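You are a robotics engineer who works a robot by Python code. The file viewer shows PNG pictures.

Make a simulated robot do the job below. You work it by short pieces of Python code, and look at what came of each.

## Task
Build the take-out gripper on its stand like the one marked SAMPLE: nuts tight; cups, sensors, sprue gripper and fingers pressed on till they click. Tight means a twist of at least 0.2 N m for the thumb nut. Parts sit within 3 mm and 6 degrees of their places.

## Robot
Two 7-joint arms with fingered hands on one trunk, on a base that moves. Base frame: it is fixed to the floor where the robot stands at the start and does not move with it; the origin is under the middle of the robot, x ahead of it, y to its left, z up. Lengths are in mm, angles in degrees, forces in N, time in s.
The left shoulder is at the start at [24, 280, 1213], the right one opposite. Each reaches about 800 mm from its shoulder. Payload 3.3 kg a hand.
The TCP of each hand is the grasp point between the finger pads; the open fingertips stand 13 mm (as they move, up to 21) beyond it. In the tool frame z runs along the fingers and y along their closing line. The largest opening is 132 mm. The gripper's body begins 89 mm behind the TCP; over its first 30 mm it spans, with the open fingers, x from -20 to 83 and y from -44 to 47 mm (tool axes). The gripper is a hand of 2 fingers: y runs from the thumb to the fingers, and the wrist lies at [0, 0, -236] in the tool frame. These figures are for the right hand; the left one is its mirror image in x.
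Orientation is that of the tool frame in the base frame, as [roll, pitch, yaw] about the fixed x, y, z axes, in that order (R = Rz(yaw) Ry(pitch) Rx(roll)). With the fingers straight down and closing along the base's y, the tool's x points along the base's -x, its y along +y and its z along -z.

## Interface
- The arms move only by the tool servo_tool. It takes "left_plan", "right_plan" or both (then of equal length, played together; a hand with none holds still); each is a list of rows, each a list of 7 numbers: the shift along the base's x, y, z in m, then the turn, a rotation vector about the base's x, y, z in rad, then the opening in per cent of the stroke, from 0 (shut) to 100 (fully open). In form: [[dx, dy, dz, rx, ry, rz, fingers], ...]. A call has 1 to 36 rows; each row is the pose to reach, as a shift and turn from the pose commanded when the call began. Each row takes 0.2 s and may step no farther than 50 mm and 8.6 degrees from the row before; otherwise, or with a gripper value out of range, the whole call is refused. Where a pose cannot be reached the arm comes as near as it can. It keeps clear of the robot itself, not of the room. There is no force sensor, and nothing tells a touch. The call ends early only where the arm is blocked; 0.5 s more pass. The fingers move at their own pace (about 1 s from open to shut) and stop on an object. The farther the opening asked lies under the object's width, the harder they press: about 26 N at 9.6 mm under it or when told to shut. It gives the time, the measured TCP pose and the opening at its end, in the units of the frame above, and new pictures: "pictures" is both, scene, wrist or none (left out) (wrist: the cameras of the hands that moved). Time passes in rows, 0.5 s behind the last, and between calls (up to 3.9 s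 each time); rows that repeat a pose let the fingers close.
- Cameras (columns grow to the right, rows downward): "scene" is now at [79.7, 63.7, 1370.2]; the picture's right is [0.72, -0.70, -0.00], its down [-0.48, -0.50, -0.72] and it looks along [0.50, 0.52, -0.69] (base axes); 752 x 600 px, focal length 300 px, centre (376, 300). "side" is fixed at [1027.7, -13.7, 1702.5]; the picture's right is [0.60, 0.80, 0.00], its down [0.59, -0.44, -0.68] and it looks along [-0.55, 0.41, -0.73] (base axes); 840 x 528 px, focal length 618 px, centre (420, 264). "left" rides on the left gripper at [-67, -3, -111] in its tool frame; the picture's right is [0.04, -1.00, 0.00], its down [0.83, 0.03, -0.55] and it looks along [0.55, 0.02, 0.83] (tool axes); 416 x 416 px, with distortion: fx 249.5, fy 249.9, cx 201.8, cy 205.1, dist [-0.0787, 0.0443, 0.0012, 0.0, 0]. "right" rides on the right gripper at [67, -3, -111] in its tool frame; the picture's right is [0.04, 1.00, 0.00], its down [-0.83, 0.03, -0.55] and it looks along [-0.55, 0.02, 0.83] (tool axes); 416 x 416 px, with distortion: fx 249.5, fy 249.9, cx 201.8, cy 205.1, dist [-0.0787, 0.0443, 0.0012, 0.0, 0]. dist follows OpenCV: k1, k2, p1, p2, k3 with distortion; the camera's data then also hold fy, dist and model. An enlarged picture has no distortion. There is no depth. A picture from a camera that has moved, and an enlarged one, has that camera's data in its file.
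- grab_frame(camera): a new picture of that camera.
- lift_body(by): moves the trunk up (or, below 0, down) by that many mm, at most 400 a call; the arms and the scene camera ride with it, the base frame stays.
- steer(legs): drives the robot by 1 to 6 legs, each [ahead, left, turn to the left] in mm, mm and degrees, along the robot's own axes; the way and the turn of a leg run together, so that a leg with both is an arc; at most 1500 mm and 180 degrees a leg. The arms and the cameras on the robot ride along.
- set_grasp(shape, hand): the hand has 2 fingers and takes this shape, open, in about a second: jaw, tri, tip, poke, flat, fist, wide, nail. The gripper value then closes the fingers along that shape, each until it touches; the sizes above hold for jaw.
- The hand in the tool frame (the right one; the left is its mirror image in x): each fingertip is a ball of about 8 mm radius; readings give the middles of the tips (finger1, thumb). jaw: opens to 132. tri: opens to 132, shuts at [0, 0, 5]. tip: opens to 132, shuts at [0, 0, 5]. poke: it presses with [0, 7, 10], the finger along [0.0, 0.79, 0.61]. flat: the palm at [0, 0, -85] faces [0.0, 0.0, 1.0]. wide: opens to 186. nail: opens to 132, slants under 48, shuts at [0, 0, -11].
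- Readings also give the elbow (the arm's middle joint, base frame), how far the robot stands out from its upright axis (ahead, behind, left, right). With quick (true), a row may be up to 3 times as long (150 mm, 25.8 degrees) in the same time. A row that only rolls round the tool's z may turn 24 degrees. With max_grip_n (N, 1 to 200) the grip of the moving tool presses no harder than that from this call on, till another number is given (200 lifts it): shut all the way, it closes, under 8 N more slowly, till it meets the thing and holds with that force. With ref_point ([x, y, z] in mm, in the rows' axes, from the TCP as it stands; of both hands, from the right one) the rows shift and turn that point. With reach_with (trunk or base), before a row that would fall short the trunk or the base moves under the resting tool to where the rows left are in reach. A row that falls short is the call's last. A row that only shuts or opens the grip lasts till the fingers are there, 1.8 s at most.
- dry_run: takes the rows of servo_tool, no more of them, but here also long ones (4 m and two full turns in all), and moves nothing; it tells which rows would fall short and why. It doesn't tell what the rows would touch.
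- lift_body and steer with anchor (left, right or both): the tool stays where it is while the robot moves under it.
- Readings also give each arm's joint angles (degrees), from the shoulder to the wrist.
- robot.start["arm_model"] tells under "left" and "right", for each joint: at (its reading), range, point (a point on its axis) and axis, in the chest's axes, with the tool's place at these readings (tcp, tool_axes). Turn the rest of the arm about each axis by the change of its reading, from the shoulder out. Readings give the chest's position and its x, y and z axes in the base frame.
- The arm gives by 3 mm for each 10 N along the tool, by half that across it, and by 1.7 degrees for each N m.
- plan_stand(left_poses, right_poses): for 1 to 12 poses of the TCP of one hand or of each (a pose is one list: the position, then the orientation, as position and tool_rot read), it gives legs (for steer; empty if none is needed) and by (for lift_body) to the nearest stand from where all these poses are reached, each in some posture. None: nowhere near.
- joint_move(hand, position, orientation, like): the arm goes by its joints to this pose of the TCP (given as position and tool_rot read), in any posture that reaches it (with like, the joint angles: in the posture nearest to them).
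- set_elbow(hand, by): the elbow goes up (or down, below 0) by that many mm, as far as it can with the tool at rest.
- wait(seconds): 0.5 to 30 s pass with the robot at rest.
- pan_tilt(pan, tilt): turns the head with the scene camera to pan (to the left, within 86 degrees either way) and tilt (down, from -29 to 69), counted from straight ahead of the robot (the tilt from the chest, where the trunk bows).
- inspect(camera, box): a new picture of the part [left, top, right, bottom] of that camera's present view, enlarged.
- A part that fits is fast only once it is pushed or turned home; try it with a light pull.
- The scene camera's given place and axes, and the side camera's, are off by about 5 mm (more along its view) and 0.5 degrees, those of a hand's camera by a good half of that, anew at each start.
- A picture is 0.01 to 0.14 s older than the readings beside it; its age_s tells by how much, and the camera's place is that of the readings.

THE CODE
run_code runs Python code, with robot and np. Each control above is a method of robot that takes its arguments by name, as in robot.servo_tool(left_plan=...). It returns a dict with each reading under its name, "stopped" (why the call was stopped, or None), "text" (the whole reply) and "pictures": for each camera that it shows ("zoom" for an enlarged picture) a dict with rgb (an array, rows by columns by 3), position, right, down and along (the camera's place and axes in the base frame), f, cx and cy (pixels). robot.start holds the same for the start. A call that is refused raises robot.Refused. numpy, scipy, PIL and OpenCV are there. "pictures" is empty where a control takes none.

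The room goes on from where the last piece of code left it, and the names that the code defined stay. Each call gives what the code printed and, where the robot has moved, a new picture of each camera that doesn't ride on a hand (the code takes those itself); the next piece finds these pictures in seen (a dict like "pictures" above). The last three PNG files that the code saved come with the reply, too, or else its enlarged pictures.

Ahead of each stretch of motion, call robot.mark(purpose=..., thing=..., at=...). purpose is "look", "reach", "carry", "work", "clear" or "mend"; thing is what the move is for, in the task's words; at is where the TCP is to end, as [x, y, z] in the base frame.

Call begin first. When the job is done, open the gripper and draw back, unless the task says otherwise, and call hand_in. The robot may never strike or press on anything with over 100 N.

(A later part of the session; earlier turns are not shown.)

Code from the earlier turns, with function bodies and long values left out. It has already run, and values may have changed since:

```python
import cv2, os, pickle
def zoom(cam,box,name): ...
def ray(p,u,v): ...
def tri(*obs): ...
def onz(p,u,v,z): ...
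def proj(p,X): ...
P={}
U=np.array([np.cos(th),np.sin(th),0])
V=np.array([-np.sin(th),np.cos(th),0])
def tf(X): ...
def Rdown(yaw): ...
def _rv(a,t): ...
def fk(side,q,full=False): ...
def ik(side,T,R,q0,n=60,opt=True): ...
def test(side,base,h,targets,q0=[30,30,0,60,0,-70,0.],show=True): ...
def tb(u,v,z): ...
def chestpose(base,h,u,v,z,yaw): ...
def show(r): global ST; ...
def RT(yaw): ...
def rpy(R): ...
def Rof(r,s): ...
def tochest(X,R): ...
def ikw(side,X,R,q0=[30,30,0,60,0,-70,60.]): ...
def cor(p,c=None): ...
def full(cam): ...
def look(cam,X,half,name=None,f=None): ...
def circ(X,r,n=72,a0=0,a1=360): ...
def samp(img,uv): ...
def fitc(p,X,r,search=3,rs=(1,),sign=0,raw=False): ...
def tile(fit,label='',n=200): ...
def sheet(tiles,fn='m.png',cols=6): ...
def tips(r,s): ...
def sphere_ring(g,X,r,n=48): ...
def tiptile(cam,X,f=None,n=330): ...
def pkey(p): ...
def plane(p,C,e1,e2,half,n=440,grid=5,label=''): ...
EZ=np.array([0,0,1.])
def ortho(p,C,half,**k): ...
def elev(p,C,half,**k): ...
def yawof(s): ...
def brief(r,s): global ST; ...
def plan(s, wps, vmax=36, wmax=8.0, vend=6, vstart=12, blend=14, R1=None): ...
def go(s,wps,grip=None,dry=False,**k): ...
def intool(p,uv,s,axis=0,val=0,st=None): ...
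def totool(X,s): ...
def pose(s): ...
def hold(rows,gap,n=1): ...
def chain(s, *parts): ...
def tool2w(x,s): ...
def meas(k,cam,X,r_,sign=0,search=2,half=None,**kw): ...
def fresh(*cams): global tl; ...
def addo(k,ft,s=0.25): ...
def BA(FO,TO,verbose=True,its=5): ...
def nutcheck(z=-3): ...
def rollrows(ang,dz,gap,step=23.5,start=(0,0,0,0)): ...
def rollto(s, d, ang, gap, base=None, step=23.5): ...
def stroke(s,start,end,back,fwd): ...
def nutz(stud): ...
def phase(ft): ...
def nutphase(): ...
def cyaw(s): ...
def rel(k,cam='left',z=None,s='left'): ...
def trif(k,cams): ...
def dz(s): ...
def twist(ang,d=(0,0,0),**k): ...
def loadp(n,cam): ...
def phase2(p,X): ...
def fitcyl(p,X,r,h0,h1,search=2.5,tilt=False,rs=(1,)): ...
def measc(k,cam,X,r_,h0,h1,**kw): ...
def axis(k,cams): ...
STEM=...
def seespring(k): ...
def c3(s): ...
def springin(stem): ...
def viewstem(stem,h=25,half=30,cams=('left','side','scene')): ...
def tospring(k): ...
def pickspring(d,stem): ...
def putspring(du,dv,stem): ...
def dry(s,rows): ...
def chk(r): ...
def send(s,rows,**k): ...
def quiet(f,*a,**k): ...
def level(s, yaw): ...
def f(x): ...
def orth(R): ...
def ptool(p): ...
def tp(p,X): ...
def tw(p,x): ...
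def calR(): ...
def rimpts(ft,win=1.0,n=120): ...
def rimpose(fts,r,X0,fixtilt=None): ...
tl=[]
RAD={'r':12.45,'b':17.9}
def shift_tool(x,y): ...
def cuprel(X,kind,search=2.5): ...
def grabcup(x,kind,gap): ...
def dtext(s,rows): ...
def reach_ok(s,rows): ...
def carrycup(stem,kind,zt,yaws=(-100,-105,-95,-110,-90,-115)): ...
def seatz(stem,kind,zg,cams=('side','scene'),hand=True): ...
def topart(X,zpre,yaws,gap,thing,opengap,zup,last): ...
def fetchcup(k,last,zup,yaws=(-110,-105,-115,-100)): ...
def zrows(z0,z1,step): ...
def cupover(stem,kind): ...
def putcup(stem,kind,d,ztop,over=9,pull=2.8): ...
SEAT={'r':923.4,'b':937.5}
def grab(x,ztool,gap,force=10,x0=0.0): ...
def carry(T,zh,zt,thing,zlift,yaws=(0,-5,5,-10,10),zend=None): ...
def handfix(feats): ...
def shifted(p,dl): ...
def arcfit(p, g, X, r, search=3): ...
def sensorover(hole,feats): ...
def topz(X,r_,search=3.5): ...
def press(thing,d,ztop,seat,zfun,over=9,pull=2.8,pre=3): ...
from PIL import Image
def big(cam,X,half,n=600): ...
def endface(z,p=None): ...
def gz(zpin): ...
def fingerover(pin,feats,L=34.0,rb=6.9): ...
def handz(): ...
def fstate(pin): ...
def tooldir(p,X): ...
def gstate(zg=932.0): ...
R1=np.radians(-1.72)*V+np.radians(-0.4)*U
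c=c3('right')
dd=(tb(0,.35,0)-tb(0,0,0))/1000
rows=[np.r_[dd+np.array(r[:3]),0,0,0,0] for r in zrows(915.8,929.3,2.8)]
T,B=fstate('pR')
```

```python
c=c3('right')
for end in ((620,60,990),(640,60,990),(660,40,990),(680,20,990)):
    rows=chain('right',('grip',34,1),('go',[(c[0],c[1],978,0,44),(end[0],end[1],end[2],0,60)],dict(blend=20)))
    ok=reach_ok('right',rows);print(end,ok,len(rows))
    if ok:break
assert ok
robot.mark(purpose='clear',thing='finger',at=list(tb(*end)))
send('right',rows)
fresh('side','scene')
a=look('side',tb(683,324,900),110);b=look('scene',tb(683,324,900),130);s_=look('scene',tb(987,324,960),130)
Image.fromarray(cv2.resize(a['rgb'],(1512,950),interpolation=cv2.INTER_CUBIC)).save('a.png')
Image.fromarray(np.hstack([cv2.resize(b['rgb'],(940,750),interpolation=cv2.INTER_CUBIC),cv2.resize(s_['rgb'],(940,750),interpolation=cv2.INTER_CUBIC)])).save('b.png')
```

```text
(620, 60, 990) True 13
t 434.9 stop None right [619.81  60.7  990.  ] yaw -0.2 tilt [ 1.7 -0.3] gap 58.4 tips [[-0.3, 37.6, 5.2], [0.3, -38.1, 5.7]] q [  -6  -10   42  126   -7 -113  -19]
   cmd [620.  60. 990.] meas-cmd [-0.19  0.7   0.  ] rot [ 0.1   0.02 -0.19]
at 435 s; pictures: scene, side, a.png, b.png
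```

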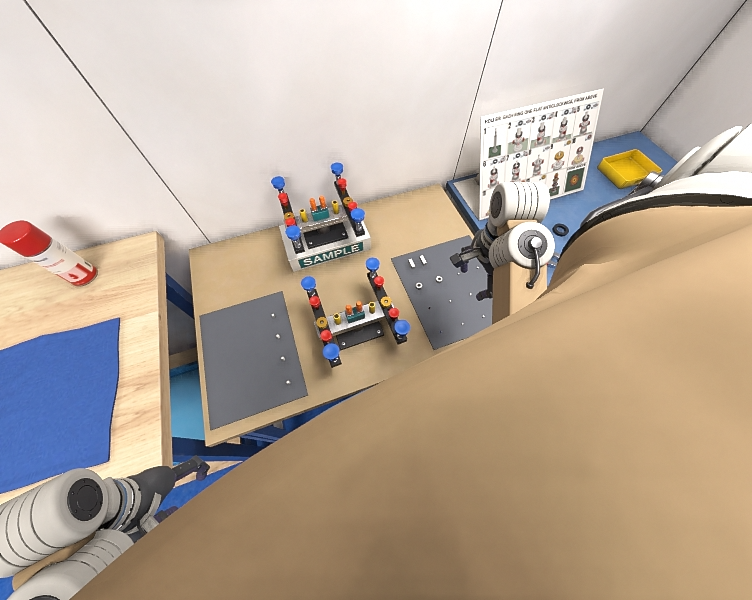

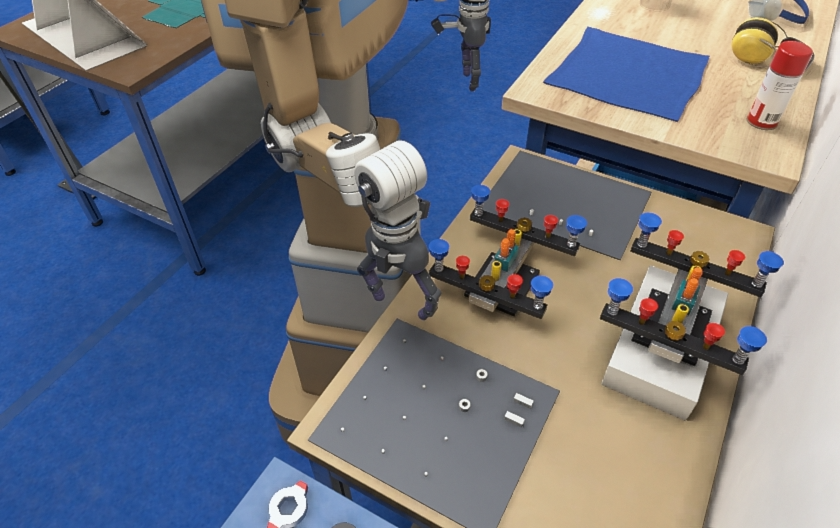

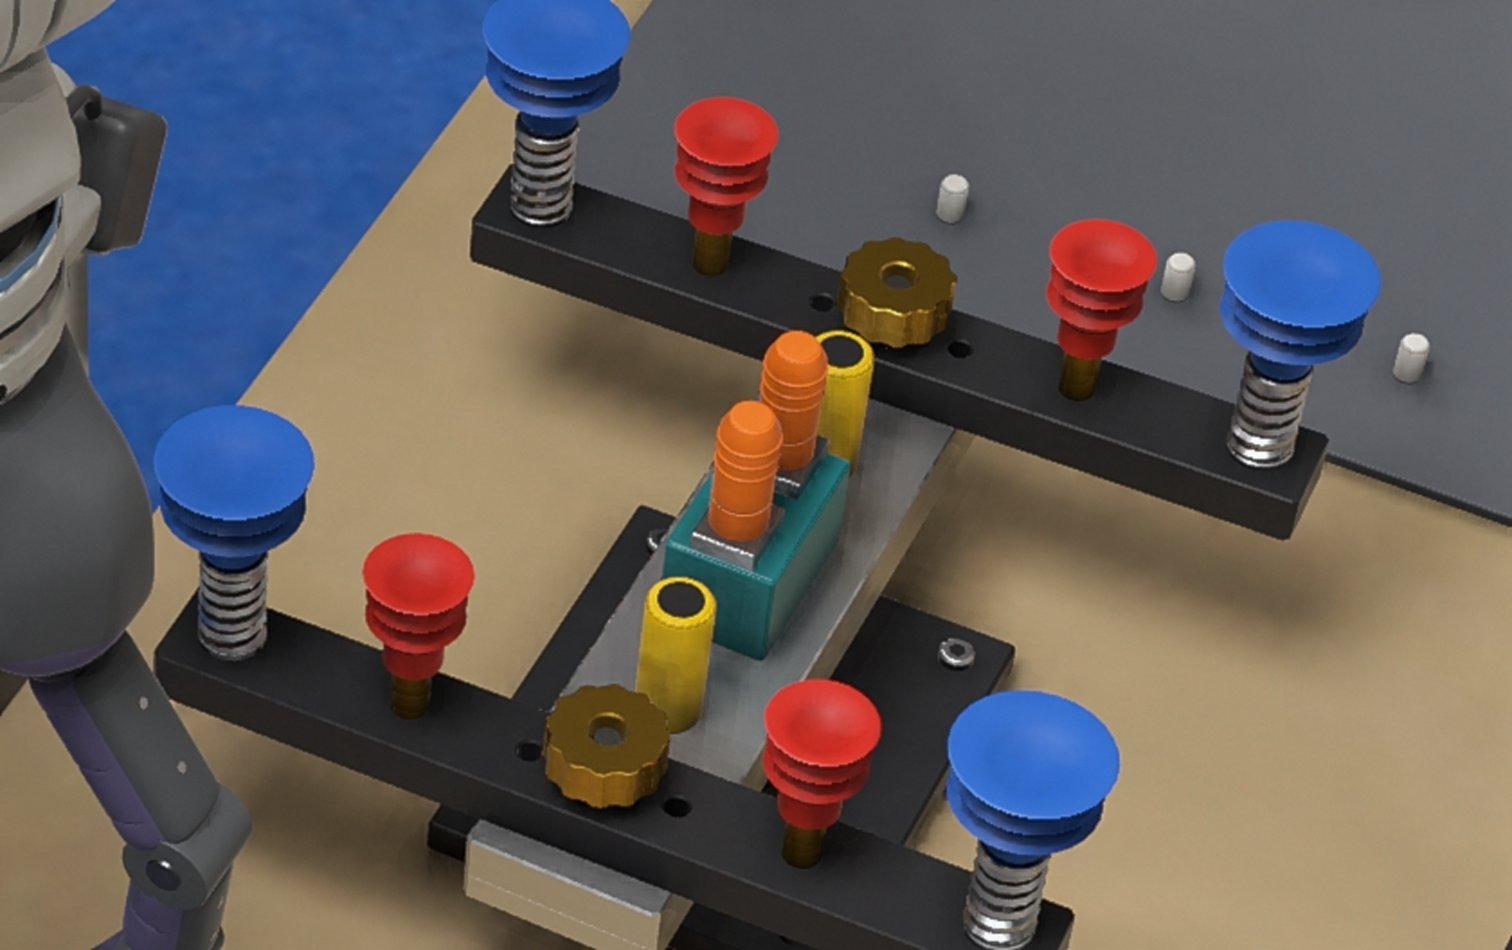

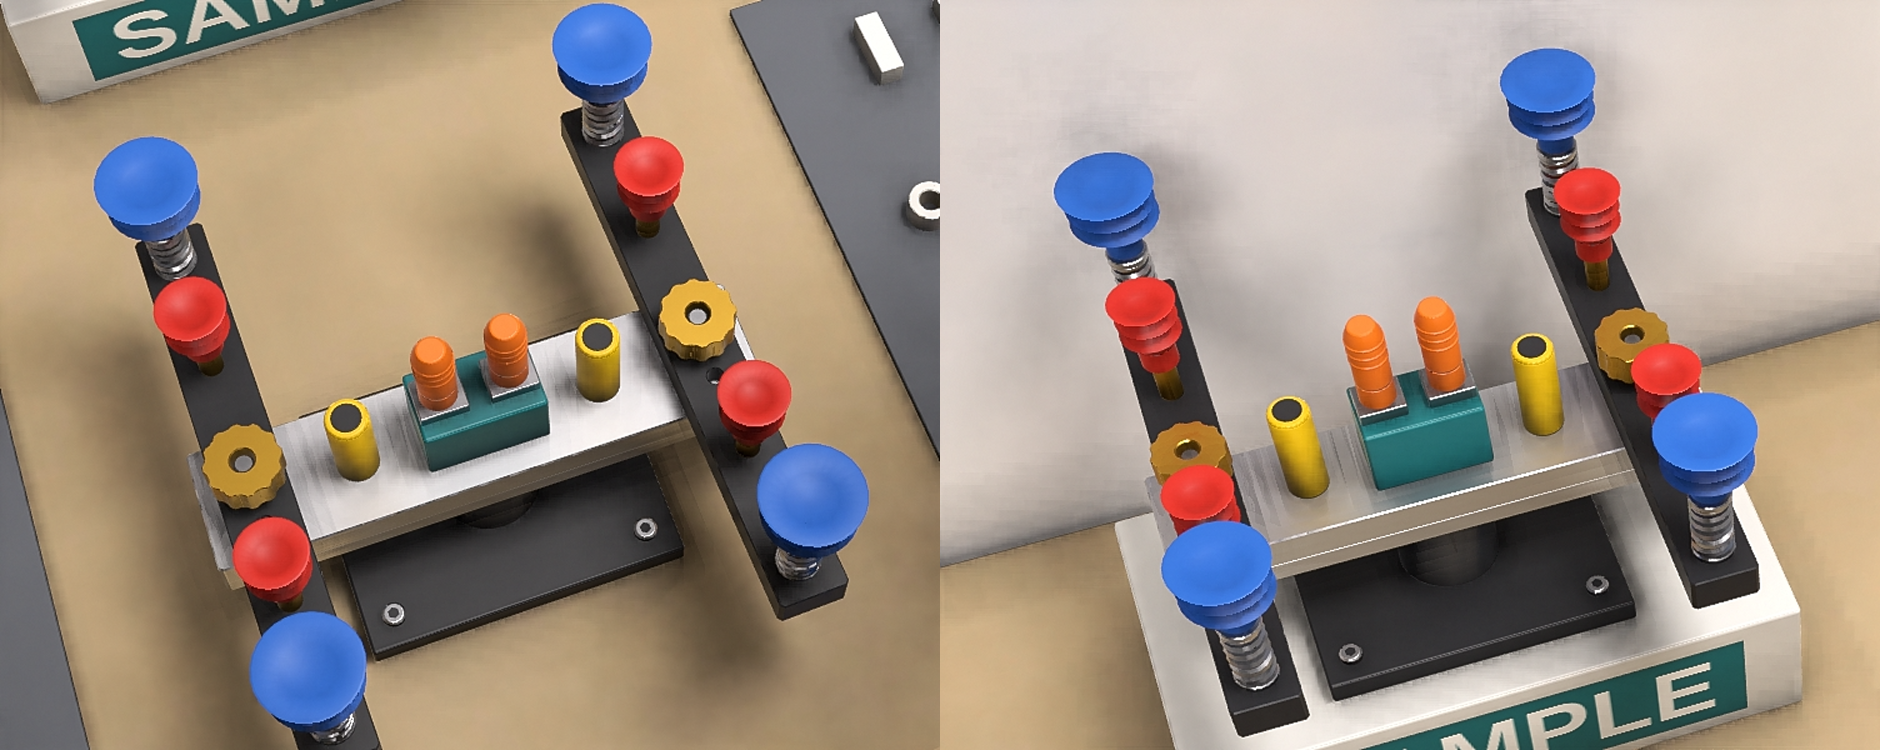

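```python
print({k:np.round(tf(v),1).tolist() for k,v in STEM.items()},RAD,SEAT)
fresh('side','scene');tl.clear()
items=[]
for k,v in STEM.items():
    u_,v_,_z=tf(v);kind='b' if abs(u_-683)>70 else 'r'
    kk=[q for q in RAD if q[0]==kind][0];items.append((k,np.array([u_,v_,SEAT[kk]]),RAD[kk],np.array([683+np.sign(u_-683)*(93.7 if kind=='b' else 47.9),324.4+np.sign(v_-324)*83.8,SEAT[kk]])))
for k,r_ in (('sL',5.47),('sR',5.47),('nutL',4.8),('nutR',4.8)): items.append((k,tf(P[k]),r_,tf(P[k])))
for k in ('pL','pR'): q=np.r_[tf(P[k])[:2],932];items.append((k,q,5.2,q))
off=np.array([303.8,0.4,60])
for k,q,r_,qs in items:
    o=[]
    for nm,Q in (('mine',q),('sample',qs+off)):
        X=tb(*Q);a=quiet(meas,k,'side',X,r_,search=2);b=quiet(meas,k,'scene',X,r_,search=2)
        T,e=tri((cor(a['p']),*a['uv']),(cor(b['p']),*b['uv']));o.append((tf(T),e[0],a['r'],b['r']))
    print(k,'mine',np.round(o[0][0],1),o[0][1],'r %.1f %.1f'%o[0][2:],'| sample-offset',np.round(o[1][0]-off,1),o[1][1],'r %.1f %.1f'%o[1][2:])
sheet([cv2.resize(t_,(200,200)) for t_ in tl])
```

```text
{'Rf': [589.6, 237.7, 879.3], 'Rb': [777.0, 242.8, 879.3], 'Lf': [589.3, 405.4, 879.3], 'Lb': [776.7, 410.3, 879.3], 'rf': [635.5, 238.9, 879.3], 'rb': [731.2, 241.7, 879.3], 'lf': [635.0, 407.0, 879.3], 'lb': [730.8, 409.4, 879.3]} {'r': 12.45, 'b': 17.9, 's': 5.47} {'r': 923.4, 'b': 937.5}
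Rf mine [589.5 237.8 937.2] 0.06 r 17.8 17.9 | sample-offset [589.5 240.6 937.2] 0.26 r 17.9 17.9
Rb mine [776.7 243.1 937.3] 0.16 r 17.9 17.8 | sample-offset [777.  241.2 937.1] 0.63 r 17.9 17.8
Lf mine [589.1 405.3 937.1] 0.01 r 17.9 17.9 | sample-offset [589.2 407.9 937.4] 0.24 r 17.9 17.9
Lb mine [776.4 410.5 937.3] 0.16 r 17.9 17.9 | sample-offset [776.7 408.5 937.2] 0.58 r 17.9 17.8
rf mine [635.3 239.2 923.2] 0.08 r 12.4 12.4 | sample-offset [635.4 240.8 923.2] 0.42 r 12.4 12.4
rb mine [731.  241.9 923.3] 0.16 r 12.5 12.4 | sample-offset [731.1 241.1 923.1] 0.53 r 12.4 12.4
lf mine [635.  406.6 923.2] 0.05 r 12.5 12.5 | sample-offset [635.1 408.  923.3] 0.36 r 12.4 12.4
lb mine [730.6 409.3 923.3] 0.12 r 12.5 12.4 | sample-offset [730.8 408.3 923.3] 0.53 r 12.4 12.4
sL mine [683.  370.1 902.6] 0.19 r 5.4 5.4 | sample-offset [683.1 370.5 902.6] 0.53 r 5.5 5.5
sR mine [683.1 278.4 902.6] 0.14 r 5.5 5.4 | sample-offset [683.2 278.8 902.5] 0.48 r 5.5 5.4
nutL mine [682.7 408.  896.2] 0.17 r 4.8 4.8 | sample-offset [683.1 408.4 896. ] 0.71 r 4.7 4.3
nutR mine [683.  240.6 896.2] 0.18 r 4.9 4.8 | sample-offset [683.4 240.9 896.2] 0.5 r 4.7 4.7
pL mine [683.1 337.  932.3] 0.12 r 5.3 5.1 | sample-offset [683.1 337.6 931.9] 0.52 r 5.4 5.3
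pR mine [683.1 311.1 932.3] 0.08 r 5.3 5.1 | sample-offset [683.1 311.6 931.9] 0.47 r 5.3 5.2
at 435 s; pictures: m.png
```

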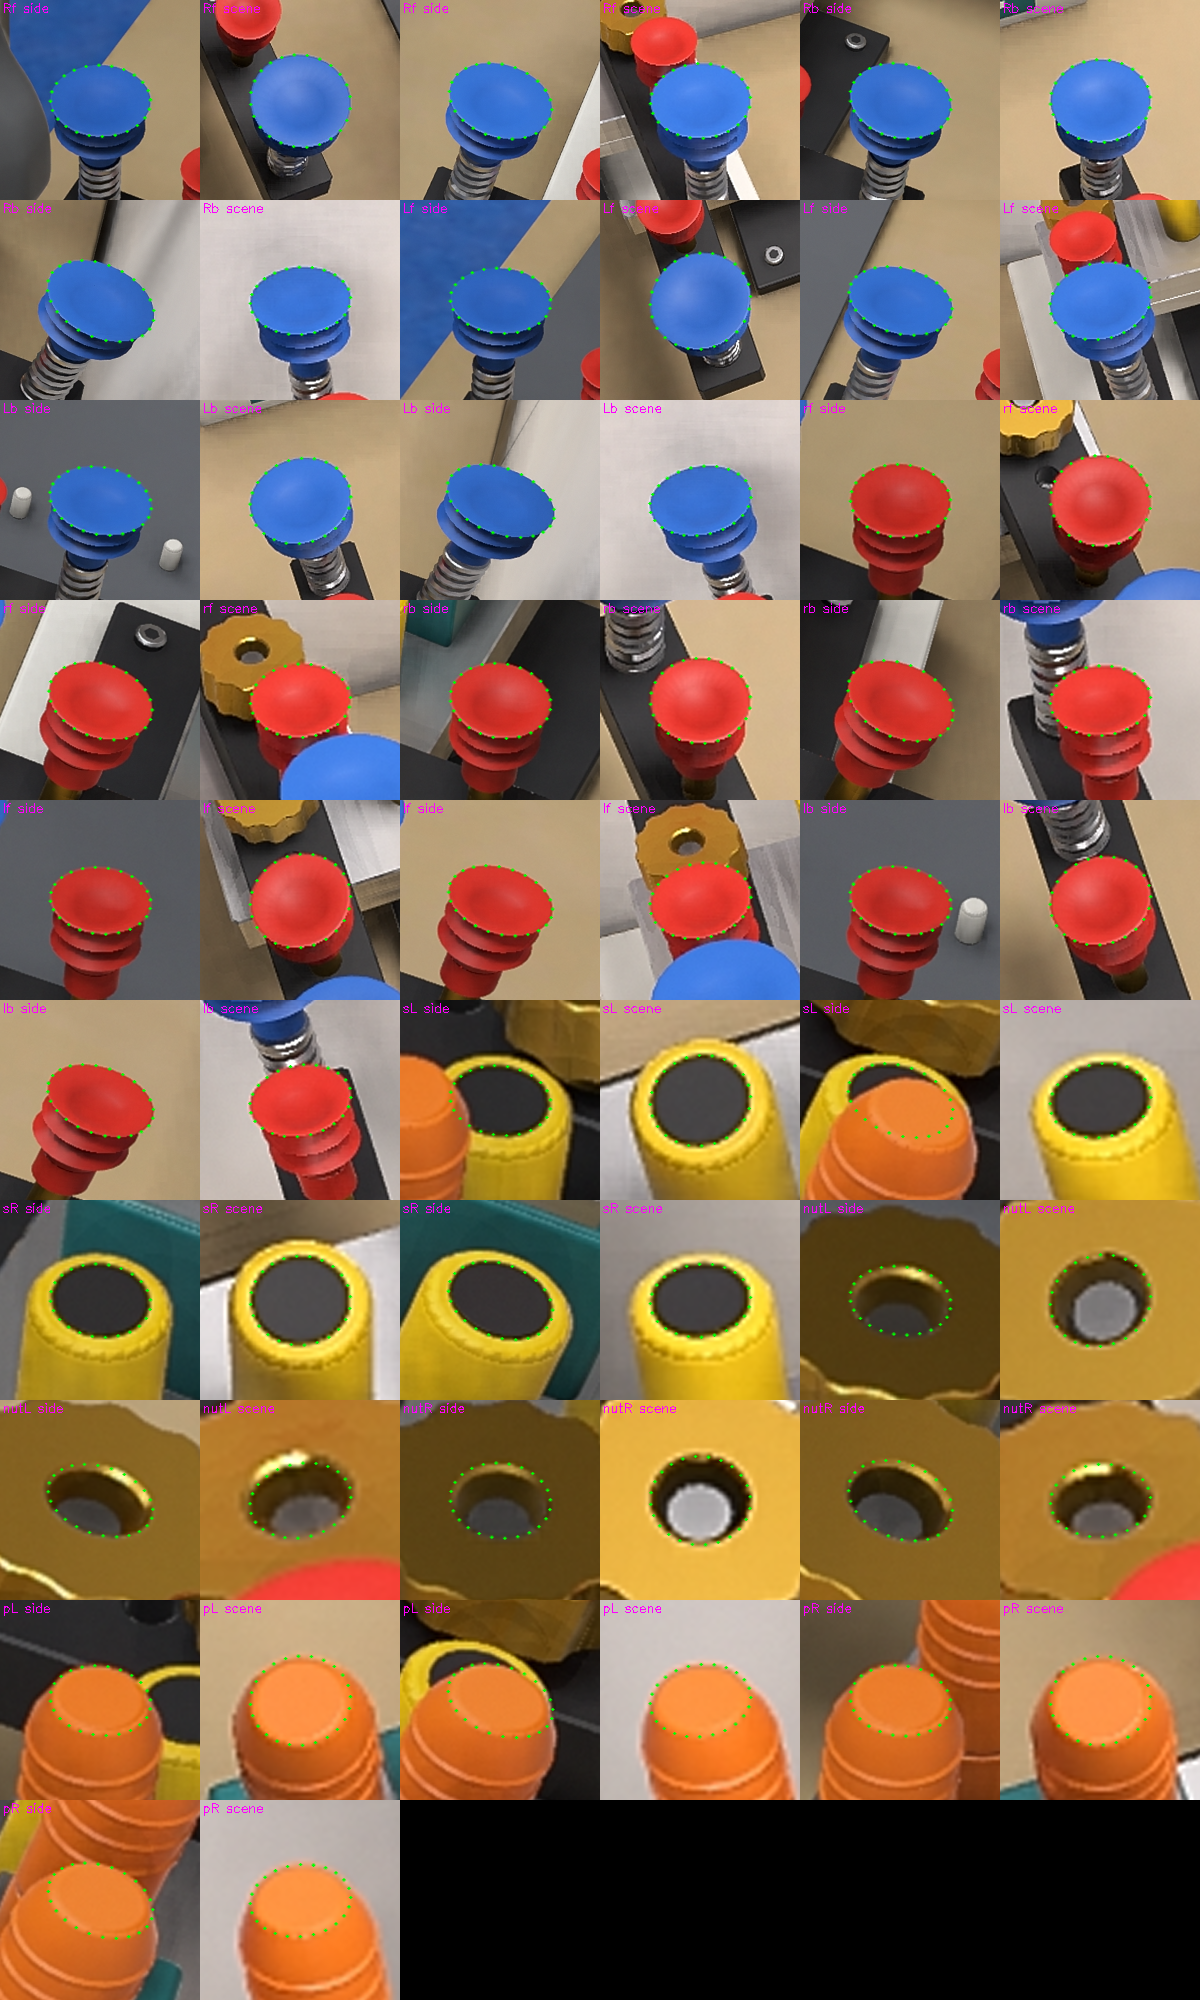

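Request:
hand_in()

```text
Handed in.
```

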